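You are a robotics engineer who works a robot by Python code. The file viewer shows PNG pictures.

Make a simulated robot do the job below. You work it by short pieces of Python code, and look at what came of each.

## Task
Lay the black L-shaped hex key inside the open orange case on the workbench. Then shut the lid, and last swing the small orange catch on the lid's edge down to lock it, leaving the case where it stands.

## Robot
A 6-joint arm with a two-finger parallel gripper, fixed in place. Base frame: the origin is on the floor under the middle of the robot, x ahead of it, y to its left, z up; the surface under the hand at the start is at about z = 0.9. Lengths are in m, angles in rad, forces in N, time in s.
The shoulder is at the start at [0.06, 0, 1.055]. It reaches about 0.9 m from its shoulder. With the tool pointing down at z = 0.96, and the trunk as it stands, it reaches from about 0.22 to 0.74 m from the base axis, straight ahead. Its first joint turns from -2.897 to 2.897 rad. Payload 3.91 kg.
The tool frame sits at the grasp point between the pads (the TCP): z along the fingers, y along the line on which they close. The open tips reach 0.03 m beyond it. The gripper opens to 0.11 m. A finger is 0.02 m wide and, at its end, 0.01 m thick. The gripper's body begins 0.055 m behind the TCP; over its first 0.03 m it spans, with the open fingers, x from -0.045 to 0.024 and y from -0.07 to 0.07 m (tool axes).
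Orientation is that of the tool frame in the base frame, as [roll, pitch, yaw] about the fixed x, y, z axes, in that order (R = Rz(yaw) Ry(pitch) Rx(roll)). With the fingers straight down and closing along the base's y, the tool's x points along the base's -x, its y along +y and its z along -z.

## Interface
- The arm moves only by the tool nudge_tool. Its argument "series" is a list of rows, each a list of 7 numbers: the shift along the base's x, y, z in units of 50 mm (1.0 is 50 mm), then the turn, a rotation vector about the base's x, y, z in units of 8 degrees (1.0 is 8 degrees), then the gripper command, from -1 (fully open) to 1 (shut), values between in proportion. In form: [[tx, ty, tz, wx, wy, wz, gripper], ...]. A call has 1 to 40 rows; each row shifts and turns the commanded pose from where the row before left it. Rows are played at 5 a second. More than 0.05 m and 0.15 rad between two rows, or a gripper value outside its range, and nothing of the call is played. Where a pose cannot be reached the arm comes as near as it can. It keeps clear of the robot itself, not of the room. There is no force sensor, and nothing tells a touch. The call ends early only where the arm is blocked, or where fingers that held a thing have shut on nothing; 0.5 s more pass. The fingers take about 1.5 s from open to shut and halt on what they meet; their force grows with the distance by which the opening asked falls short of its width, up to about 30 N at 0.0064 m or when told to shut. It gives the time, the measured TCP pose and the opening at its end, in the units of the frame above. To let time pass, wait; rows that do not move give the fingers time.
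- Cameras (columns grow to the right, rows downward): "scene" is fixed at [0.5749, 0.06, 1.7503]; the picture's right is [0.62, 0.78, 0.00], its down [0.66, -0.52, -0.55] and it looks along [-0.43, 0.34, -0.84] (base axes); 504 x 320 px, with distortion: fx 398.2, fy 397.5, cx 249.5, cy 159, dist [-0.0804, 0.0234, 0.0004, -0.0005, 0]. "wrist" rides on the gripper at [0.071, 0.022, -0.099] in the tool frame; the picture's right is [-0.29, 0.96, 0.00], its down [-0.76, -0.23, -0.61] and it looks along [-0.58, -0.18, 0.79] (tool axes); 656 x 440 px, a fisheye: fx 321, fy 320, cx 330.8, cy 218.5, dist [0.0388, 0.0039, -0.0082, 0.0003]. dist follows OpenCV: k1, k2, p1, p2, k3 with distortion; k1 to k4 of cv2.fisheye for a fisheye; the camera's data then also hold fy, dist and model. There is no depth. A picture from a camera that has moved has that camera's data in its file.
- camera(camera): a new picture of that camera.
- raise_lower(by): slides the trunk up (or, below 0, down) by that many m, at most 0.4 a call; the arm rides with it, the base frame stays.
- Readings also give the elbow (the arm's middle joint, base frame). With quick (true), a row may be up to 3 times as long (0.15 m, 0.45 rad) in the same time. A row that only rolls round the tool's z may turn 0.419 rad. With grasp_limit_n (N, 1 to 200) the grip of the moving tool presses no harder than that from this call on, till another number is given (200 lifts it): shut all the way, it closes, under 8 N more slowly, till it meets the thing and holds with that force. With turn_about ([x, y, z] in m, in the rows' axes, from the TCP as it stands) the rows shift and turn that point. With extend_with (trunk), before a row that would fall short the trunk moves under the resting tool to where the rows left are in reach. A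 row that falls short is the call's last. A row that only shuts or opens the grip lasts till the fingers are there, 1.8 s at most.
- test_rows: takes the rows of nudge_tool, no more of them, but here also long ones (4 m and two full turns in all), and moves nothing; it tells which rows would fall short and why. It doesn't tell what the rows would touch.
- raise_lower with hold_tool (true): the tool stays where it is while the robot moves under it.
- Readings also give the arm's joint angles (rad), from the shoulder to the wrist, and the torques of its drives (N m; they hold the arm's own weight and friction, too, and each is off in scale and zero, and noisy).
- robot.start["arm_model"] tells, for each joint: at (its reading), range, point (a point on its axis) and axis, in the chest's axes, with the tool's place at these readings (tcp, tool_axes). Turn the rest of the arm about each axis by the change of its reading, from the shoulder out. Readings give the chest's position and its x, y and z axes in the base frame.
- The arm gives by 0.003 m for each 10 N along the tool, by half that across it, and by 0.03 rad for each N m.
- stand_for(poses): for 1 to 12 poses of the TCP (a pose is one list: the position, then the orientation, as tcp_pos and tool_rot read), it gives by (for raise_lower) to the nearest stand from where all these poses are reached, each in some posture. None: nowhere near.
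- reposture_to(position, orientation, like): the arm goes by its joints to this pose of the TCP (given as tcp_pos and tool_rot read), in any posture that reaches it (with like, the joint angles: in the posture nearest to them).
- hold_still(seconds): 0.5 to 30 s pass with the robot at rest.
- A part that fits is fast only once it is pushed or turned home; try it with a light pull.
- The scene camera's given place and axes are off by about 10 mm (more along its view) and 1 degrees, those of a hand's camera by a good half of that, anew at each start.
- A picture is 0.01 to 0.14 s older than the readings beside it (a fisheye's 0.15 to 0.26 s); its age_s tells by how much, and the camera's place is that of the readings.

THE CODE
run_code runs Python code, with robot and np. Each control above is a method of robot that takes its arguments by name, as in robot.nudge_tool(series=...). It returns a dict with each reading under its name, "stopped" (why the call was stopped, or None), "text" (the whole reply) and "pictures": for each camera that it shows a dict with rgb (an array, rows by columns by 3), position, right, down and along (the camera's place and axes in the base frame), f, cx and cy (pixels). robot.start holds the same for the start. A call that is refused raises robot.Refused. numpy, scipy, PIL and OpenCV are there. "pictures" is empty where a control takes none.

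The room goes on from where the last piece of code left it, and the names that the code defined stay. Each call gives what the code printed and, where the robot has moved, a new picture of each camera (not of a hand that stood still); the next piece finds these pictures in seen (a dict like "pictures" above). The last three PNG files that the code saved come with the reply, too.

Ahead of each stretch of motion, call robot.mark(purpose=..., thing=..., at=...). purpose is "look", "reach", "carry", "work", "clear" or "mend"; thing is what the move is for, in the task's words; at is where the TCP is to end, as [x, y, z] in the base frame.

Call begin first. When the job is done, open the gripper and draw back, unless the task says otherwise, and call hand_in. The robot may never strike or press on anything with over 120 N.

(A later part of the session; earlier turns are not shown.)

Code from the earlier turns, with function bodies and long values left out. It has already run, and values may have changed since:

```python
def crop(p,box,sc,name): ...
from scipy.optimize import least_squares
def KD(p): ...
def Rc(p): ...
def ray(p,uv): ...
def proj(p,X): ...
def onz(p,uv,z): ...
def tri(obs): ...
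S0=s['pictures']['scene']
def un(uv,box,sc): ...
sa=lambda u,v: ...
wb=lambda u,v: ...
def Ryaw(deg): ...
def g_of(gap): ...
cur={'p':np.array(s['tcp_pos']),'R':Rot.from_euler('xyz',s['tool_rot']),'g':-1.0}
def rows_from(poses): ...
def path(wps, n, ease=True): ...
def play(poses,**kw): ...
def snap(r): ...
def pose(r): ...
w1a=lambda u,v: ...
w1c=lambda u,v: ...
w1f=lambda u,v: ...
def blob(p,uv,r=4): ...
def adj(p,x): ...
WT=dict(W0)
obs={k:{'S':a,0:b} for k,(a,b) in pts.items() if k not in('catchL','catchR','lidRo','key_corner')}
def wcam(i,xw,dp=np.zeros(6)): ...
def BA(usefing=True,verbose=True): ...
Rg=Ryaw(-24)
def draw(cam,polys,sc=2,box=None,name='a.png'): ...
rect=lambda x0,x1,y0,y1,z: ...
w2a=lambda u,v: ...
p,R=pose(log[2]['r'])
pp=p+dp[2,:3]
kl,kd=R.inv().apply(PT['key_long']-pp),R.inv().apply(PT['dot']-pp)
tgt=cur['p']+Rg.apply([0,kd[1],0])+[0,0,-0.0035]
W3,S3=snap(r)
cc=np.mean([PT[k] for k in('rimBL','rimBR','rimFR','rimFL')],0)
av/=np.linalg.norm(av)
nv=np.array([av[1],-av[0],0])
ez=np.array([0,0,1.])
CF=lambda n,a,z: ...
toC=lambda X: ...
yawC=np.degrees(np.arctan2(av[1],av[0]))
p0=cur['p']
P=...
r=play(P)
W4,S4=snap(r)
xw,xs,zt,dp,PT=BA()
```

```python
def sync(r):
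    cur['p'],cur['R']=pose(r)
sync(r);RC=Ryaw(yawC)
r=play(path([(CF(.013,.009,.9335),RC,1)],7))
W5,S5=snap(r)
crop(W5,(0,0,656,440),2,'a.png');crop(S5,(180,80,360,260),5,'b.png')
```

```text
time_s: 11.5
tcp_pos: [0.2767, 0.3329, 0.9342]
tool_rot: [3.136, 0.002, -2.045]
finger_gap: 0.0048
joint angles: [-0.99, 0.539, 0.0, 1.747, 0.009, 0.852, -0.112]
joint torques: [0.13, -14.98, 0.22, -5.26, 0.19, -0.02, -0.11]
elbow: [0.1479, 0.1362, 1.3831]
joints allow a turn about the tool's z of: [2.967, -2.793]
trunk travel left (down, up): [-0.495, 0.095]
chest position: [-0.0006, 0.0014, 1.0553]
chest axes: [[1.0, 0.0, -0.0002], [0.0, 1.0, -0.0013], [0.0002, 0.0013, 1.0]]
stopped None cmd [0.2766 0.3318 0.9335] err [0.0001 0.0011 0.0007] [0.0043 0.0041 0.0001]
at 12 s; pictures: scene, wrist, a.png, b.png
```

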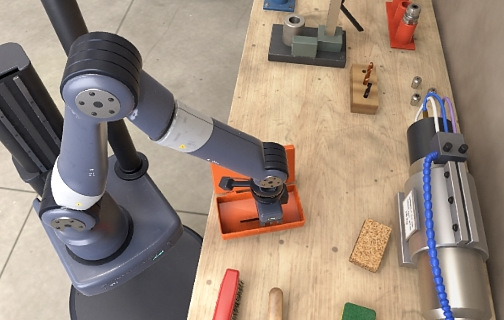

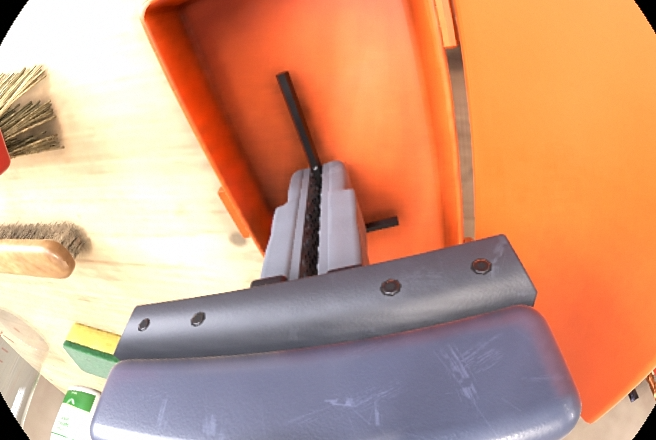

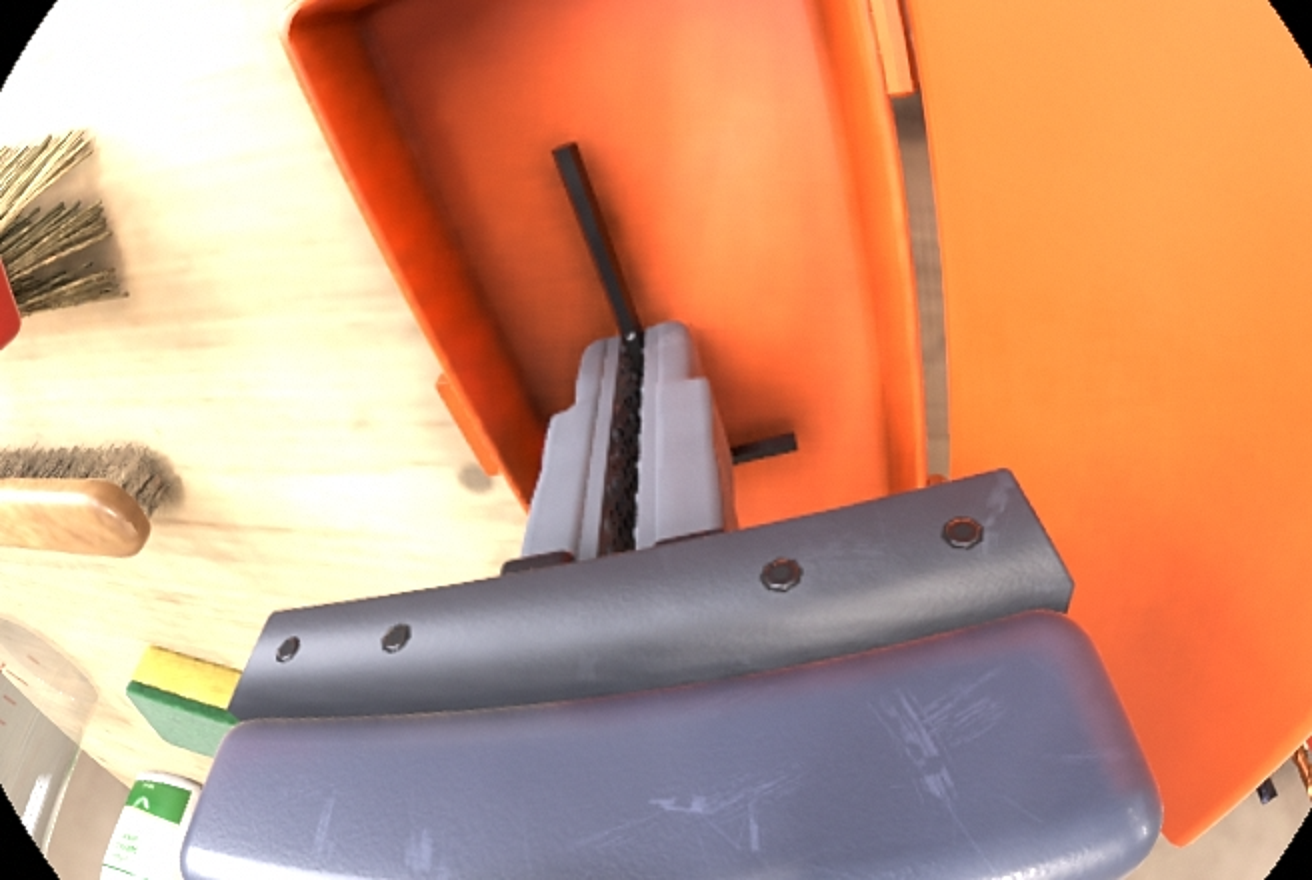

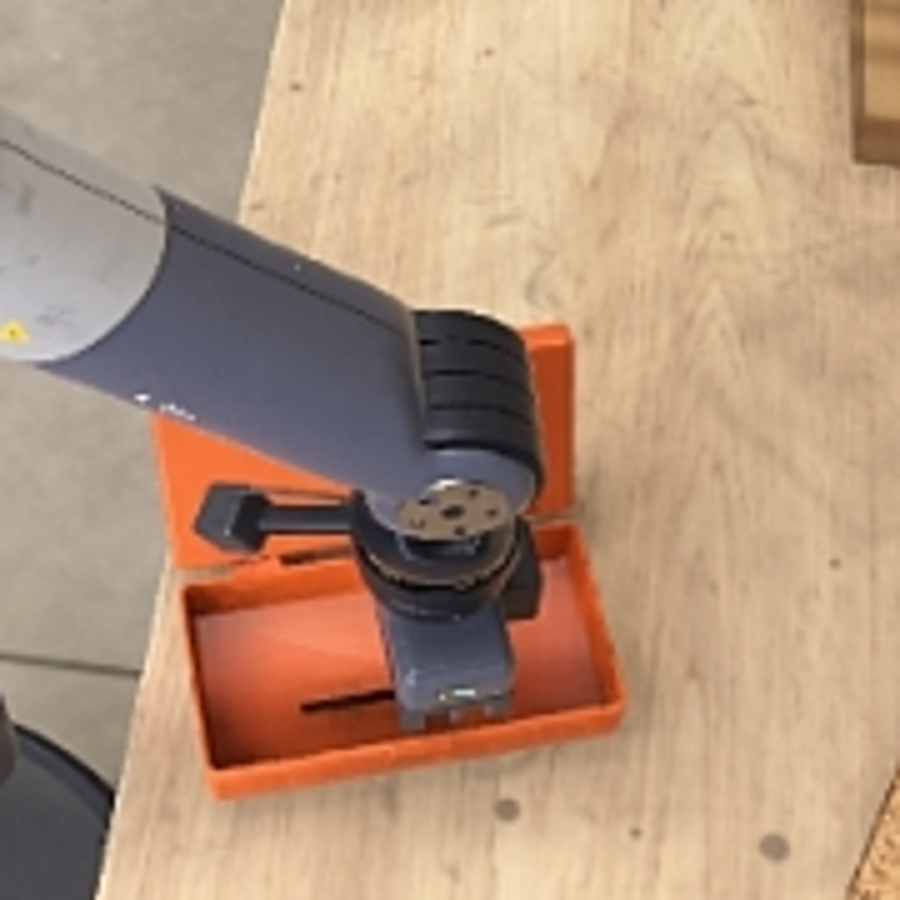

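```python
w4a=lambda u,v:un((u,v),(556,95),8);w4b=lambda u,v:un((u,v),(190,0),4);w0c=lambda u,v:un((u,v),(325,0),14);s0a=lambda u,v:un((u,v),(230,135),20);s0c=lambda u,v:un((u,v),(205,135),9)
obs['knot1'][4]=w4b(275,729);obs['knot2'][4]=w4b(291,959);obs['knot1'][5]=w1f(477,477);obs['rimFL'][5]=w1f(281,34)
obs['h1in']={0:wb(311,196),1:w1c(146,441),4:w4b(876,114),5:w1f(902,94),'S':s0c(281,523)}
obs['h2in']={0:wb(619,258),1:w1c(438,317),4:w4b(988,688),'S':s0c(624,463)}
obs['h2out']={0:wb(696,274),1:w1c(531,275),4:w4b(1002,808),'S':s0c(714,449)}
obs['kpL']={0:wb(364,528),1:w1c(588,840),4:w4b(243,524),5:w1f(436,380)}
obs['kpR']={0:wb(444,541),1:w1c(686,826),4:w4b(309,677),5:w1f(487,476)}
obs['lidR'].update({4:w1f(1090,628),5:w1f(1174,848),1:w1c(12,415)})
obs['cR']={4:w4a(603,1095),'S':s0a(597,160),0:w0c(858,282)}
obs['cL']={4:w4a(805,425),'S':s0a(283,205),0:w0c(268,170)}
obs['earL']={4:w4a(392,205),0:w0c(200,320)}
obs['earR']={4:w4a(272,950),0:w0c(822,440)}
xw,xs,zt,dp,PT=BA()
print(dp)
for k,v in PT.items(): print(k,toC(v))
C4=wcam(4,xw,dp[4]);C1=wcam(1,xw,dp[1]);C5=wcam(5,xw,dp[5]);C0=wcam(0,xw,dp[0]);CS=adj(S0,xs)
def ona(cam,uv,a):
    o,d=ray(cam,uv);t=(a-(o-cc)@av)/(d@av);return toC(o+t*d)
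def profile(cam,uv1,uv2,ac=0):
    f=lambda h:(ona(cam,uv1,ac-h[0])-ona(cam,uv2,ac+h[0]))[[0,2]]
    h=least_squares(f,[.017]).x[0];return ona(cam,uv1,ac-h),ona(cam,uv2,ac+h)
for nm,(u1,u2) in dict(hook1=((603,368),(440,1048)),hook2=((664,407),(490,1093)),hook3=((722,378),(545,1060)),tip=((790,425),(600,1095)),barrel=((368,252),(278,895)),ear=((392,205),(272,950)),earroot=((298,165),(192,903))).items():
    print(nm,*profile(C4,w4a(*u1),w4a(*u2)))
for uv in [(600,82),(640,222),(0,218),(12,415),(780,130),(1078,630),(1015,760),(682,235)]: print(uv,ona(C1,w1c(*uv),.096))
```

```text
S {'key_long': [0.0, 0.3], 'key_short': [-0.1, -0.6], 'knot1': [0.1, 0.2], 'knot2': [-0.0, -0.1], 'knot3': [-0.0, -0.3], 'knot4': [-0.2, 0.3], 'rimBL': [-0.5, -0.1], 'rimBR': [-0.5, 0.4], 'rimFR': [0.3, -0.5], 'rimFL': [0.7, -1.5], 'lidL': [-0.1, -0.0], 'lidR': [-0.2, 0.3], 'knot5': [0.3, 0.1], 'h1in': [0.0, -0.5], 'h2in': [-0.2, 0.0], 'h2out': [-0.3, -0.2], 'cR': [-0.0, 0.1], 'cL': [-0.1, 0.2]}
0 {'key_long': [0.1, -0.1], 'key_short': [-0.7, 0.2], 'knot1': [0.1, 0.0], 'knot2': [0.3, -0.2], 'knot3': [0.1, -0.2], 'knot4': [-0.1, 0.1], 'rimBL': [0.3, 0.1], 'rimBR': [-0.1, 1.1], 'rimFR': [-0.5, -0.4], 'rimFL': [2.0, 0.6], 'lidL': [0.0, 0.0], 'lidR': [-2.0, 0.9], 'knot5': [-0.0, 0.3], 'h1in': [0.4, 0.6], 'h2in': [-0.7, -1.0], 'h2out': [-0.8, -0.6], 'kpL': [-0.5, -0.8], 'kpR': [0.1, -0.1], 'cR': [0.1, 0.1], 'cL': [-0.2, -0.2], 'earL': [-1.4, -1.2], 'earR': [-0.9, -1.5]}
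1 {'key_long': [0.3, 0.0], 'key_short': [0.1, -0.0], 'knot2': [-0.0, -0.0], 'knot3': [-0.2, -0.8], 'knot4': [0.2, -0.2], 'rimBL': [-0.0, -0.0], 'rimBR': [0.2, 0.2], 'rimFR': [0.3, 0.3], 'rimFL': [0.6, 0.6], 'lidR': [-0.0, -1.2], 'knot5': [-0.4, 0.5], 'dot': [0.1, 0.0], 'h1in': [-0.1, 0.1], 'h2in': [-0.2, -0.3], 'h2out': [0.6, 0.2], 'kpL': [0.3, -0.2], 'kpR': [0.1, 0.6]}
2 {'key_long': [-0.2, -0.0], 'key_short': [0.0, -0.0], 'knot3': [0.0, 0.4], 'rimBR': [-0.8, -1.0], 'rimFL': [1.3, 0.2], 'knot5': [0.1, -0.1], 'dot': [-0.1, -0.0]}
3 {'knot3': [0.1, 0.3], 'knot4': [-0.1, 0.1], 'knot5': [0.1, -0.4]}
4 {'knot1': [0.2, -0.2], 'knot2': [-0.2, -0.0], 'rimBR': [-0.4, 0.6], 'rimFL': [0.8, 1.2], 'lidR': [-1.0, 2.2], 'h1in': [1.1, 0.2], 'h2in': [-0.5, 0.7], 'h2out': [0.2, 0.4], 'kpL': [0.1, -0.2], 'kpR': [-0.1, 0.1], 'cR': [0.0, -0.0], 'cL': [-0.0, 0.1], 'earL': [-0.3, 0.6], 'earR': [-0.5, 0.6]}
5 {'knot1': [-0.1, 0.1], 'rimFL': [-0.6, -2.1], 'lidR': [1.1, -0.4], 'h1in': [-0.6, -0.3], 'kpL': [-0.2, 0.4], 'kpR': [0.3, -0.3]}
fing [[0.4, -0.1], [0.2, 0.5], [-0.2, -0.1], [0.4, -1.6], [0.2, -0.0], [0.4, 0.2], [-0.3, 0.4], [-0.5, 0.0], [0.0, 0.4], [0.0, 0.1]]
cost 48.6555590085552 xw [ 0.0053 -0.     -0.0118  0.0001 -0.0009 -0.0038] [0.0003 0.0005 0.0009 0.0023 0.002  0.0018] xs [-0.0061 -0.0049 -0.0021  0.0059 -0.0019 -0.0122] zt,hw,tz,dg [0.8978 0.0094 0.0301 0.0006] [0.0009 0.0001 0.0005 0.0002]
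[[-0.0002 -0.0004 -0.0003 -0.0003  0.0002 -0.0001]
 [-0.0006  0.0002 -0.002  -0.      0.0002 -0.    ]
 [ 0.0003 -0.0002  0.0005  0.0002 -0.0002 -0.    ]
 [-0.0001  0.0006  0.0003 -0.      0.      0.0004]
 [ 0.0013  0.0011  0.0001  0.0003  0.0005 -0.0013]
 [-0.0003 -0.0015  0.0003 -0.0001 -0.0004  0.0002]]
key_long [-0.0999  0.2635  0.9004]
key_short [-0.0102  0.301   0.9005]
knot1 [0.0759 0.0352 0.8978]
knot2 [0.0976 0.0905 0.8978]
knot3 [-0.0398  0.3069  0.8977]
knot4 [-0.0196  0.2237  0.8978]
rimBL [-0.0485 -0.0961  0.9294]
rimBR [-0.0484  0.095   0.9289]
rimFR [0.0473 0.0951 0.931 ]
rimFL [ 0.0468 -0.0925  0.9326]
lidL [-0.0906 -0.0962  1.0233]
lidR [-0.089   0.0945  1.0217]
knot5 [-0.0593  0.3579  0.8978]
dot [-0.0527  0.2658  0.9027]
h1in [-0.0504 -0.0469  0.9324]
h2in [-0.051   0.0445  0.9315]
h2out [-0.0513  0.0685  0.932 ]
kpL [ 0.0529 -0.0149  0.9288]
kpR [0.0533 0.0128 0.9293]
cR [-0.1036  0.0172  1.0427]
cL [-0.1029 -0.0181  1.0436]
earL [-0.0932 -0.0211  1.0268]
earR [-0.0942  0.0187  1.0265]
hook1 [-0.0977 -0.0178  1.0364] [-0.0978  0.0178  1.0365]
hook2 [-0.0981 -0.0177  1.0398] [-0.0983  0.0177  1.0401]
hook3 [-0.1026 -0.0178  1.039 ] [-0.1028  0.0178  1.0391]
tip [-0.1035 -0.0174  1.0424] [-0.1036  0.0174  1.0426]
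barrel [-0.0954 -0.0173  1.0234] [-0.0962  0.0173  1.0241]
ear [-0.0954 -0.0201  1.0246] [-0.0958  0.0201  1.025 ]
earroot [-0.0937 -0.0202  1.0199] [-0.0939  0.0202  1.0201]
(600, 82) [-0.0719  0.096   0.929 ]
(640, 222) [-0.0543  0.096   0.9353]
(0, 218) [-0.1037  0.096   1.0121]
(12, 415) [-0.0887  0.096   1.0229]
(780, 130) [-0.0495  0.096   0.9022]
(1078, 630) [0.0457 0.096  0.9026]
(1015, 760) [0.0461 0.096  0.9319]
(682, 235) [-0.0489  0.096   0.9299]
at 12 s; pictures: none, as the robot has not moved
```

```python
t=adj(WT,xw)
for uv in [(510,598),(612,585),(648,713),(682,720),(770,1090)]:
    o,d=ray(t,w2a(*uv));print(uv,o+d*(0.0098-o[0])/d[0])
sync(r);g2=g_of(.02)
robot.mark(purpose='clear',thing='black L-shaped hex key',at=[float(v) for v in cur['p']])
r=play([(cur['p'],cur['R'],g2)])
sync(r)
P=path([(CF(.012,.01,.965),RC,g2),(CF(.003,.016,1.015),RC,g2),(CF(-.04,.032,1.075),RC,g2),(CF(-.095,.042,1.098),RC,g2),(CF(-.135,.042,1.078),RC,g2),(CF(-.143,.042,1.034),RC,g2)],15)
print(robot.test_rows(series=rows_from(P))['text'])
robot.mark(purpose='reach',thing='lid of the orange case',at=[float(v) for v in P[-1][0]])
r=play(P)
W6,S6=snap(r)
crop(W6,(0,0,656,440),2,'a.png');crop(S6,(180,80,360,260),5,'b.png')
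```

```text
(510, 598) [0.0098 0.0127 0.0293]
(612, 585) [0.0098 0.0226 0.0266]
(648, 713) [0.0098 0.0237 0.0027]
(682, 720) [0.0098 0.0262 0.0004]
(770, 1090) [ 0.0098  0.0269 -0.0417]
time_s: 12.2
tcp_pos: [0.2768, 0.3326, 0.9341]
tool_rot: [3.136, 0.002, -2.045]
finger_gap: 0.02
joint angles: [-0.99, 0.539, 0.0, 1.747, 0.009, 0.852, -0.112]
joint torques: [-0.52, -14.43, 0.19, -5.06, 0.15, 0.09, 0.02]
elbow: [0.1479, 0.1362, 1.3831]
joints allow a turn about the tool's z of: [2.967, -2.793]
trunk travel left (down, up): [-0.495, 0.095]
chest position: [-0.0005, 0.0014, 1.0553]
chest axes: [[1.0, 0.0, -0.0002], [0.0, 1.0, -0.0012], [0.0002, 0.0012, 1.0]]
stopped None cmd [0.2767 0.3329 0.9342] err [ 0.0001 -0.0003 -0.0001] [0. 0. 0.]
every row is in reach
time_s: 15.6
tcp_pos: [0.1505, 0.432, 1.0343]
tool_rot: [-3.138, -0.001, -2.046]
finger_gap: 0.02
joint angles: [-1.367, 0.475, 0.0, 1.477, -0.003, 1.19, 0.272]
joint torques: [0.56, -15.64, 0.08, -6.6, 0.22, 0.04, -0.11]
elbow: [0.0874, 0.1392, 1.3923]
joints allow a turn about the tool's z of: [2.618, -3.142]
trunk travel left (down, up): [-0.495, 0.095]
chest position: [-0.0009, 0.0016, 1.0553]
chest axes: [[1.0, 0.0, 0.0001], [0.0, 1.0, -0.0014], [-0.0001, 0.0014, 1.0]]
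stopped None cmd [0.1529 0.4324 1.034 ] err [-0.0024 -0.0004  0.0003] [-0.0025 -0.0027 -0.0009]
at 16 s; pictures: scene, wrist, a.png, b.png
```

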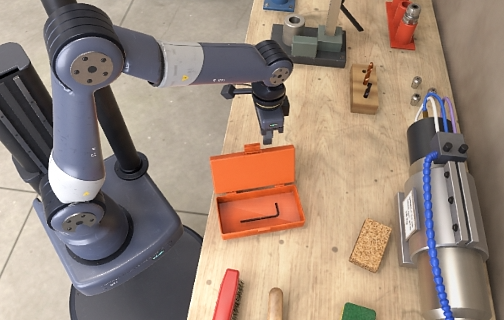

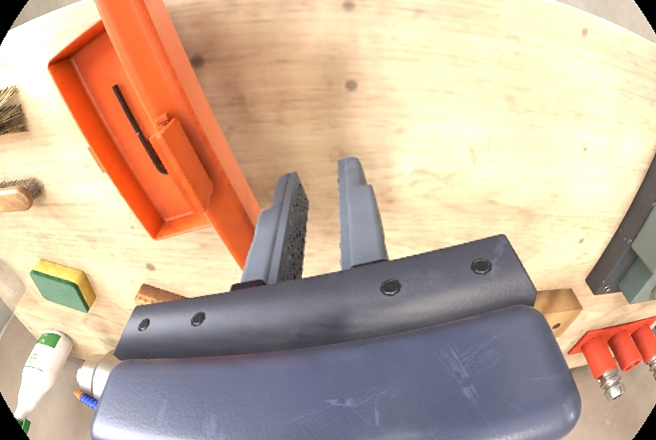

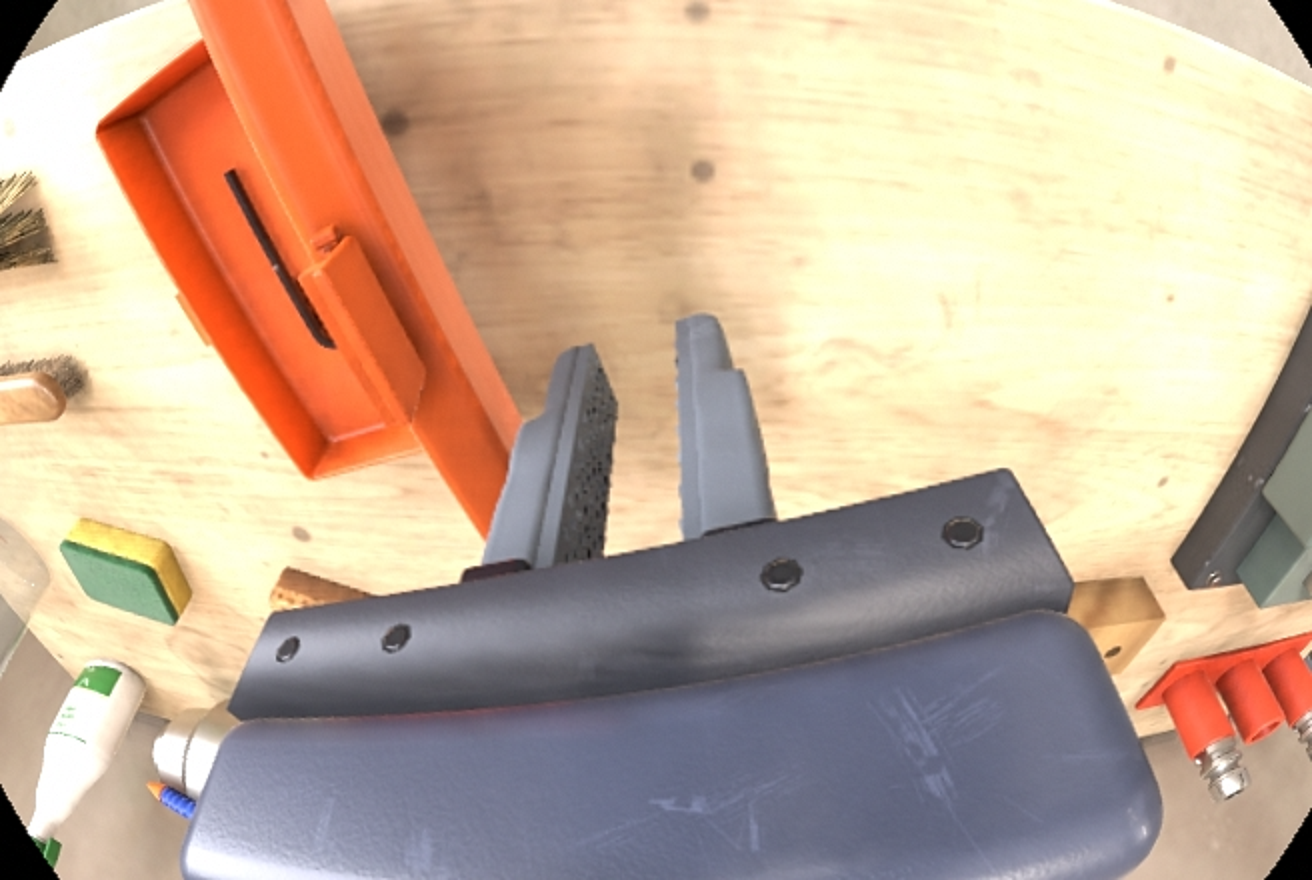

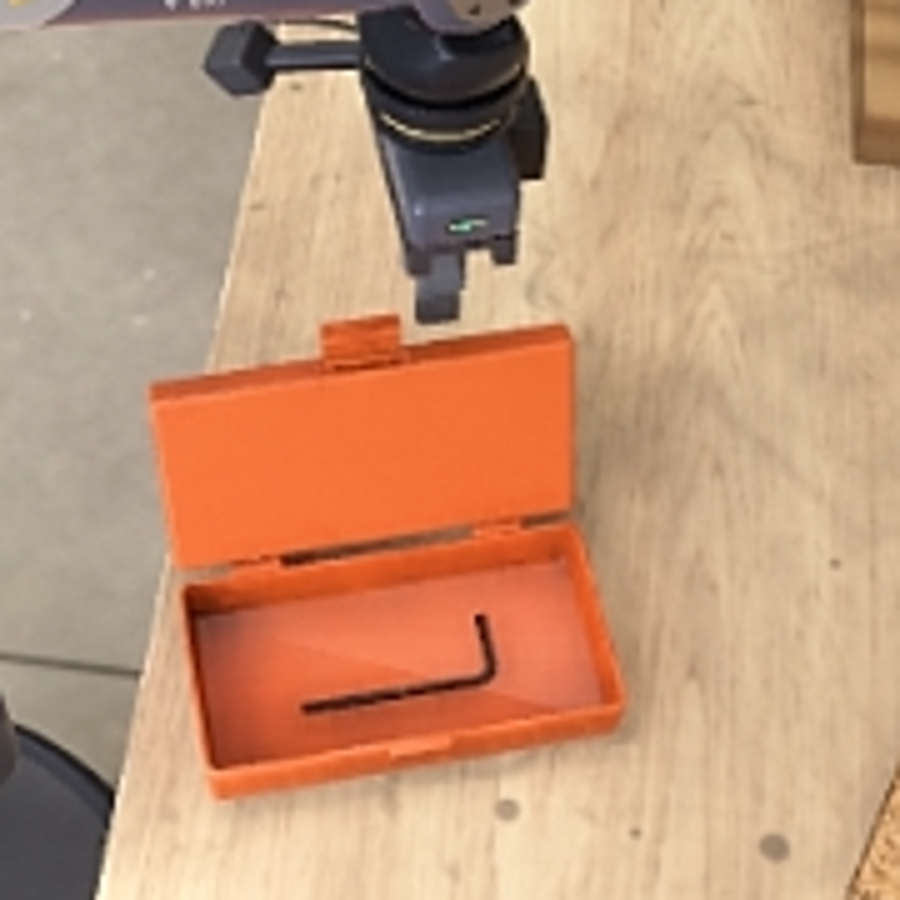

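```python
H=np.array([-.051,.932]);TH=.019
def lidpt(u,w,th):
    c,s_=np.cos(np.radians(th)),np.sin(np.radians(th));return H+u*np.array([c,s_])+w*np.array([-s_,c])
def push_tcp(th,u=.084,a=.042):
    q=lidpt(u,TH,th)
    if th>90: q[0]=lidpt(.099,TH,th)[0]
    return CF(q[0]-.02,a,q[1]+.03)
sync(r)
P=path([(push_tcp(th),RC,g2) for th in (112,100,90,80,70,60,50)],15)
print(np.array([toC(p[0]) for p in P]))
robot.mark(purpose='work',thing='lid of the orange case',at=[float(v) for v in P[-1][0]])
r=play(P)
W7,S7=snap(r)
crop(W7,(0,0,656,440),2,'a.png');crop(S7,(180,80,360,260),5,'b.png')
```

```text
[[-0.1419  0.0409  1.0337]
 [-0.1349  0.0415  1.0329]
 [-0.1263  0.042   1.0328]
 [-0.1181  0.0421  1.0352]
 [-0.1101  0.042   1.04  ]
 [-0.1018  0.042   1.0431]
 [-0.0931  0.042   1.0454]
 [-0.0844  0.042   1.047 ]
 [-0.0755  0.042   1.048 ]
 [-0.0666  0.042   1.0478]
 [-0.0578  0.042   1.0472]
 [-0.0491  0.042   1.0453]
 [-0.0406  0.042   1.0426]
 [-0.0342  0.042   1.0399]
 [-0.0316  0.042   1.0386]]
time_s: 18.9
tcp_pos: [0.2556, 0.3812, 1.0388]
tool_rot: [-3.138, -0.001, -2.046]
finger_gap: 0.02
joint angles: [-1.098, 0.433, 0.0, 1.52, -0.003, 1.187, 0.003]
joint torques: [-0.3, -14.63, 0.19, -6.94, 0.1, 0.07, -0.06]
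elbow: [0.1172, 0.1142, 1.3968]
joints allow a turn about the tool's z of: [2.967, -2.967]
trunk travel left (down, up): [-0.495, 0.095]
chest position: [-0.0006, 0.0014, 1.0552]
chest axes: [[1.0, 0.0, -0.0002], [0.0, 1.0, -0.0013], [0.0002, 0.0013, 1.0]]
stopped None cmd [0.252  0.3815 1.0386] err [ 0.0036 -0.0003  0.0002] [-0.0025 -0.0027 -0.0009]
at 19 s; pictures: scene, wrist, a.png, b.png
```

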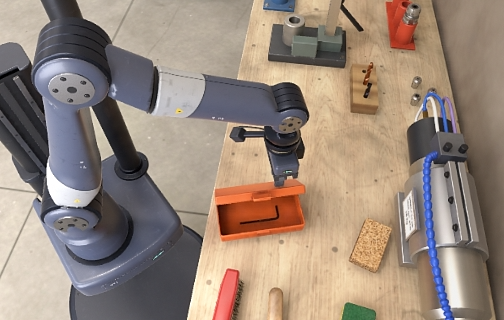

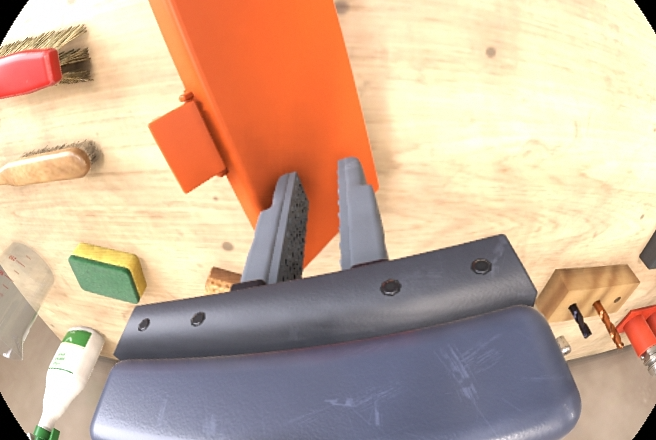

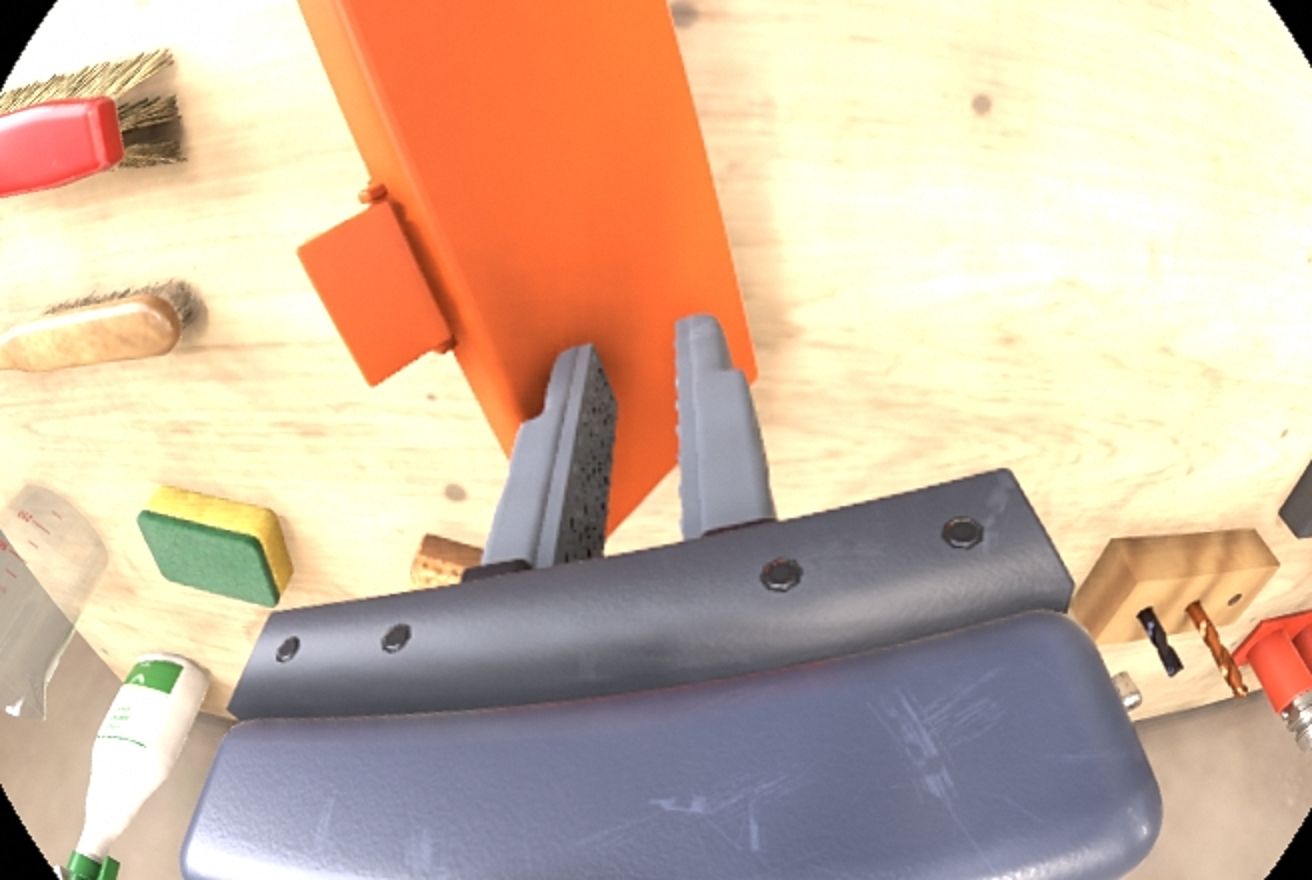

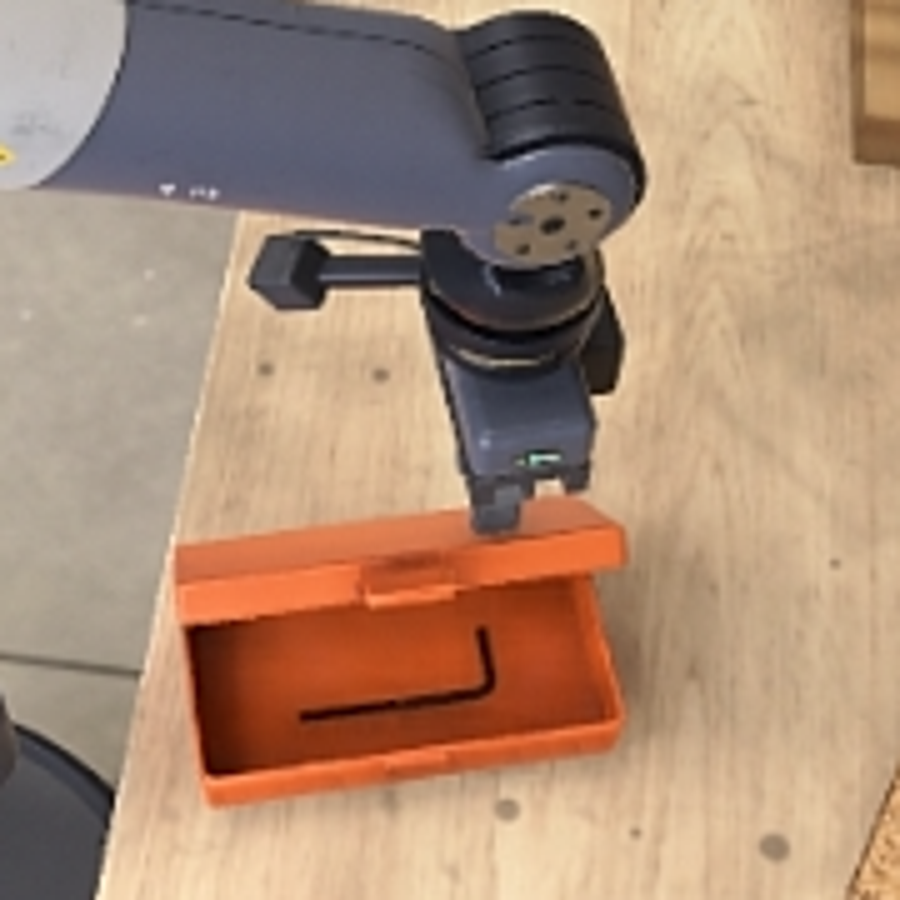

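```python
sb=lambda u,v:un((u,v),(180,80),5)
obs['knot8']={6:blob(W6,w1f(702,171),7),7:blob(W7,w1f(981,103),7),'S':blob(S7,sb(380,375),3)}
obs['knot9']={6:w1f(395,123),7:w1f(685,15),'S':blob(S7,sb(265,369),3)}
obs['knot10']={6:w1f(300,534),7:w1f(455,492),'S':blob(S7,sb(773,847),4),0:un((710-640,485),(410,120),8)}
obs['knot2'][7]=w1f(431,397)
xw,xs,zt,dp,PT=BA(verbose=False);print(dp)
C7=wcam(7,xw,dp[7]);C6=wcam(6,xw,dp[6]);CS=adj(S7,xs)
def model(th,x=(0,0,0),ca=78,TH=.019):
    c,s_=np.cos(np.radians(x[2])),np.sin(np.radians(x[2]))
    F=lambda n,a,z:CF(x[0]+c*n-s_*a,x[1]+s_*n+c*a,z)
    Lp=lambda u,w,a:F(lidpt(u,w,th)[0],a,lidpt(u,w,th)[1])
    hw,hl=.0485,.0965
    rim=[F(-hw,-hl,.932),F(hw,-hl,.932),F(hw,hl,.932),F(-hw,hl,.932)]
    top=[Lp(.0025,TH,-hl),Lp(.0995,TH,-hl),Lp(.0995,TH,hl),Lp(.0025,TH,hl)]
    bot=[Lp(.0995,0,-hl),Lp(.0995,0,hl)]
    d=np.array([np.sin(np.radians(ca)),-np.cos(np.radians(ca))]);o=np.array([-d[1],d[0]]);pv=np.array([.1015,.0075])
    r0=pv+.0035*o;r1=r0+.0205*d
    ct=[Lp(*r0,-.0178),Lp(*r1,-.0178),Lp(*r1,.0178),Lp(*r0,.0178)]
    return [rim,top,bot,ct]
for a_,b_ in [((212,775),(203,783)),((625,703),(625,720)),((302,709),(299,718)),((481,615),(481,627))]: print(toC(onz(CS,sb(*b_),.92))-toC(onz(CS,sb(*a_),.92)))
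uvc=np.array([w1f(386,199),w1f(297,249),w1f(373,387),w1f(453,337)])
def f(x):
    m=model(x[3],x[:3],x[4]);m0=model(112)
    return np.r_[(proj(C7,m[3])-uvc).ravel()/1.5,((proj(CS,m[0][1:3])-proj(CS,m0[0][1:3]))-np.array([[-9,8],[0,17]])/5).ravel()/.3,(x[4]-78)/5]
so=least_squares(f,[.005,0,-2,50,78],x_scale=[.001,.001,1,1,1]);print(so.x,so.fun)
xc=so.x[:3]
draw(C7,model(so.x[3],xc,so.x[4]),name='a.png');draw(CS,model(so.x[3],xc,so.x[4]),8,(200,160,320,255),'b.png');draw(C6,model(112.5),3,(30,0,330,300),name='c.png')
```

```text
cost 285.34712400988974 xw [ 0.0049 -0.0003 -0.0116 -0.0012  0.0017 -0.0047] [0.0003 0.0005 0.0008 0.0021 0.0019 0.0017] xs [-0.0097 -0.003   0.0018  0.006   0.0023 -0.0176] zt,hw,tz,dg [0.898  0.0094 0.0301 0.0005] [0.0009 0.0001 0.0005 0.0002]
[[-0.0001 -0.0006 -0.0004 -0.0009  0.0001 -0.0003]
 [-0.0007  0.0002 -0.0019 -0.0001  0.0002  0.    ]
 [ 0.0004 -0.0002  0.0006  0.0002 -0.0002 -0.    ]
 [ 0.      0.0006  0.0005 -0.     -0.      0.0004]
 [ 0.0019  0.0009  0.0002  0.0004  0.0002 -0.0013]
 [ 0.0002 -0.0016  0.0004 -0.0002 -0.0006  0.0002]
 [-0.      0.0005 -0.0002  0.0005  0.0002  0.0001]
 [-0.0015 -0.0003 -0.0002 -0.0002  0.0008  0.0002]]
[ 0.0031 -0.0045  0.    ]
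[ 0.0082 -0.0021  0.    ]
[ 0.0041 -0.0021  0.    ]
[ 0.0061 -0.0014  0.    ]
[ 0.0059 -0.0016 -1.5612 52.1556 76.9741] [-0.3085  0.047   0.7115 -1.3655  0.6357 -0.8598 -0.8578  0.4472  2.4201
 -0.0939 -0.985   0.7624 -0.2052]
at 19 s; pictures: a.png, b.png, c.png
```

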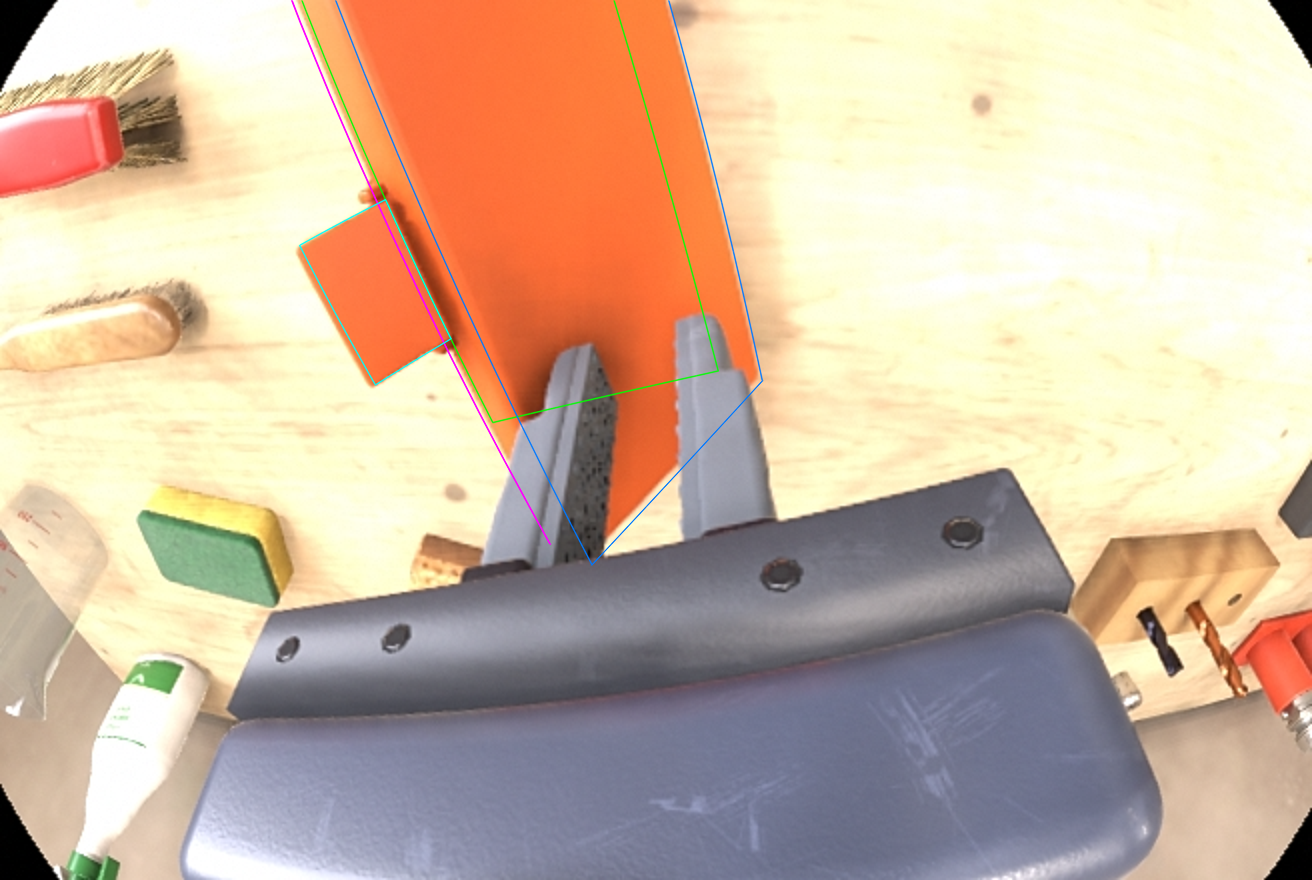

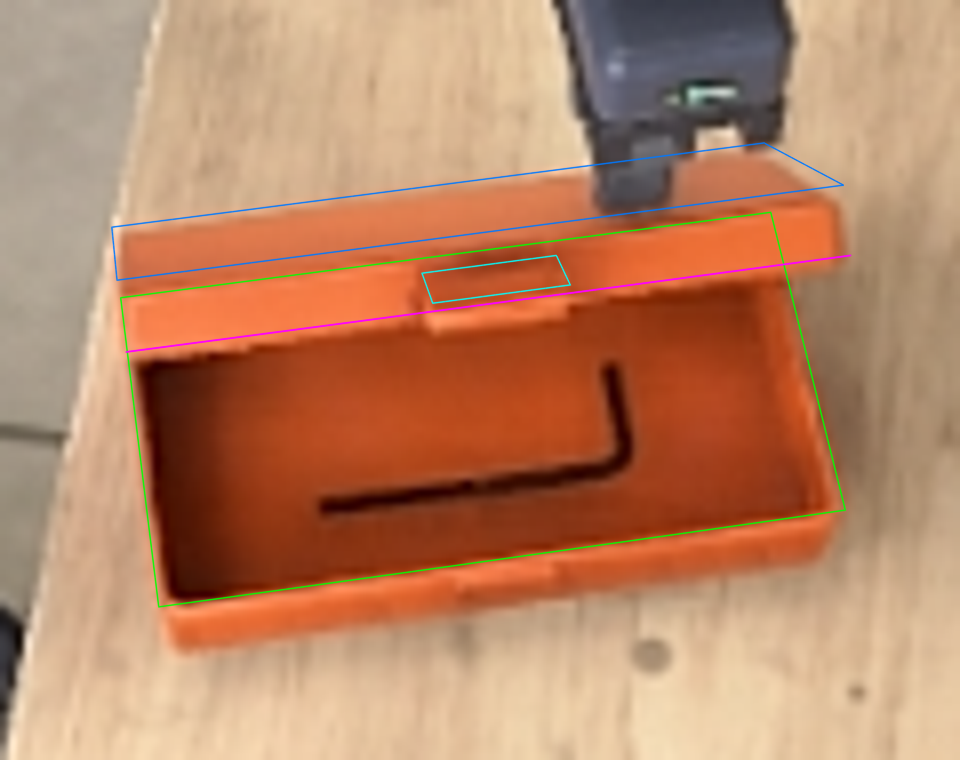

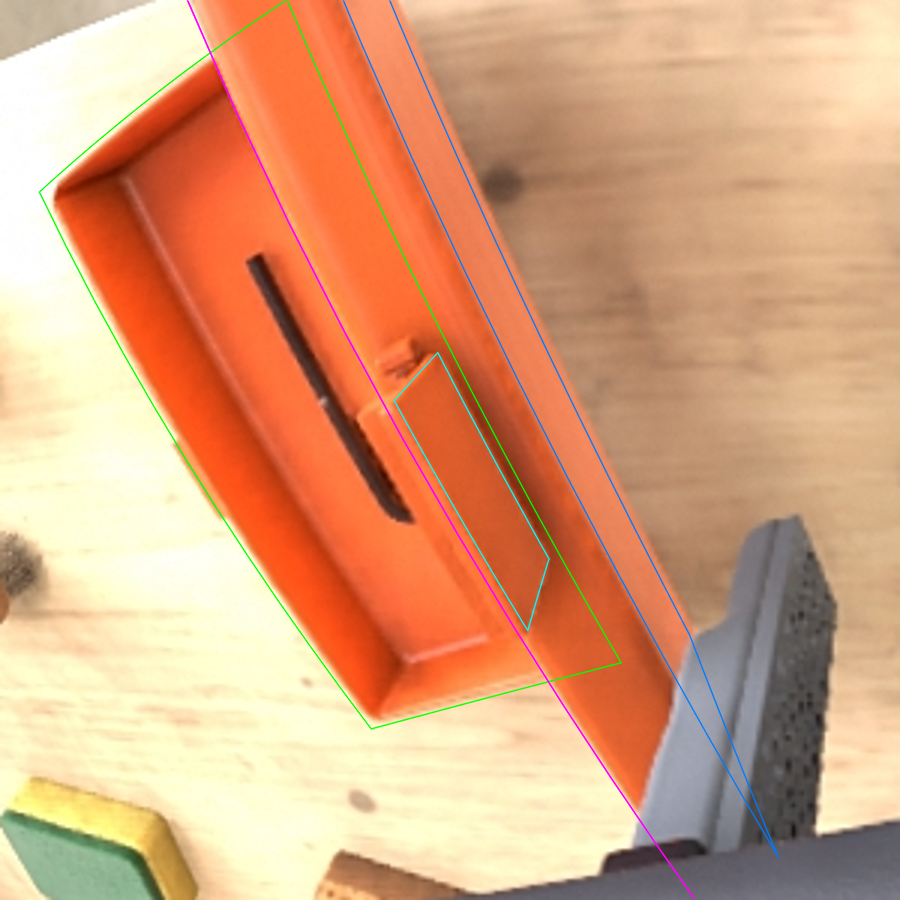

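```python
for k in('knot8','knot9','knot10'):
    print(k,{c:toC(onz(CS if c=='S' else wcam(c,xw),uv,.898)) for c,uv in obs[k].items()})
print(toC(onz(C6,w1f(698,10),.898)))
```

```text
knot8 {6: array([-0.1689,  0.0235,  0.898 ]), 7: array([-0.168 ,  0.0251,  0.898 ]), 'S': array([-0.1678,  0.0246,  0.898 ])}
knot9 {6: array([-0.0637, -0.0335,  0.898 ]), 7: array([-0.0628, -0.0315,  0.898 ]), 'S': array([-0.1816, -0.0335,  0.898 ])}
knot10 {6: array([0.1174, 0.1505, 0.898 ]), 7: array([0.1182, 0.1518, 0.898 ]), 'S': array([0.1164, 0.1511, 0.898 ]), 0: array([0.1164, 0.1522, 0.898 ])}
[-0.1846 -0.0344  0.898 ]
at 19 s; pictures: none, as the robot has not moved
```

```python
obs['knot11']={'S':obs['knot9'].pop('S'),6:w1f(698,10)}
xw,xs,zt,dp,PT=BA(verbose=False);print(dp)
C7=wcam(7,xw,dp[7]);C6=wcam(6,xw,dp[6]);CS=adj(S7,xs);C1=wcam(1,xw,dp[1]);C4=wcam(4,xw,dp[4]);C5=wcam(5,xw,dp[5]);C0=wcam(0,xw,dp[0])
s8=lambda u,v:un((u,v),(200,160),8)
def f(x):
    m=model(x[3],x[:3],x[4]);m0=model(112)
    return np.r_[(proj(C7,m[3])-uvc).ravel()/1.5,((proj(CS,m[0][1:3])-proj(CS,m0[0][1:3]))-np.array([[-9,8],[0,17]])/5).ravel()/.3,(x[4]-78)/5,(proj(CS,m[2])-np.array([s8(128,362),s8(845,268)])).ravel()/.6]
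so=least_squares(f,[.005,0,-2,50,78],x_scale=[.001,.001,1,1,1]);print(so.x,so.fun)
xc=so.x[:3]
tip=toC(np.array(r['tcp_pos'])+dp[7,:3])+[.02,0,-.03];th=np.radians(so.x[3]);d=tip[[0,2]]-H-[xc[0]-np.radians(xc[2])*.042,0]
print('finger corner in lid coords',d@[np.cos(th),np.sin(th)],d@[-np.sin(th),np.cos(th)])
draw(C7,model(so.x[3],xc,so.x[4]),name='a.png');draw(C1,model(112.5),6,(0,140,200,300),'b.png');draw(C5,model(112.5),2,name='c.png')
```

```text
cost 55.79386045932008 xw [ 0.0049 -0.0002 -0.0117 -0.0008  0.0018 -0.0045] [0.0003 0.0005 0.0008 0.0021 0.0019 0.0017] xs [-0.0048 -0.0045 -0.003   0.0059 -0.0033 -0.0135] zt,hw,tz,dg [0.8979 0.0094 0.0301 0.0005] [0.0009 0.0001 0.0005 0.0002]
[[-0.0001 -0.0007 -0.0003 -0.001   0.0001 -0.0004]
 [-0.0007  0.0002 -0.0018 -0.0001  0.0002 -0.    ]
 [ 0.0004 -0.0002  0.0006  0.0002 -0.0002 -0.    ]
 [-0.      0.0006  0.0005 -0.     -0.      0.0004]
 [ 0.0018  0.0008  0.0003  0.0003  0.0003 -0.0014]
 [ 0.0001 -0.0016  0.0004 -0.0002 -0.0005  0.0002]
 [ 0.0002  0.0006 -0.0002  0.0004  0.0001  0.0002]
 [-0.0013 -0.0002 -0.0003 -0.0001  0.0009  0.0004]]
[ 0.0058 -0.0014 -1.6372 51.3615 79.6476] [-0.7435  0.0564  0.5883 -1.4121  0.3963 -0.9789 -1.4638  0.1944  2.4966
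 -0.5004 -0.8899  0.685   0.3295  0.1816 -0.4242  0.9439 -1.2264]
finger corner in lid coords 0.08146284206435511 0.020590908469275016
at 19 s; pictures: a.png, b.png, c.png
```

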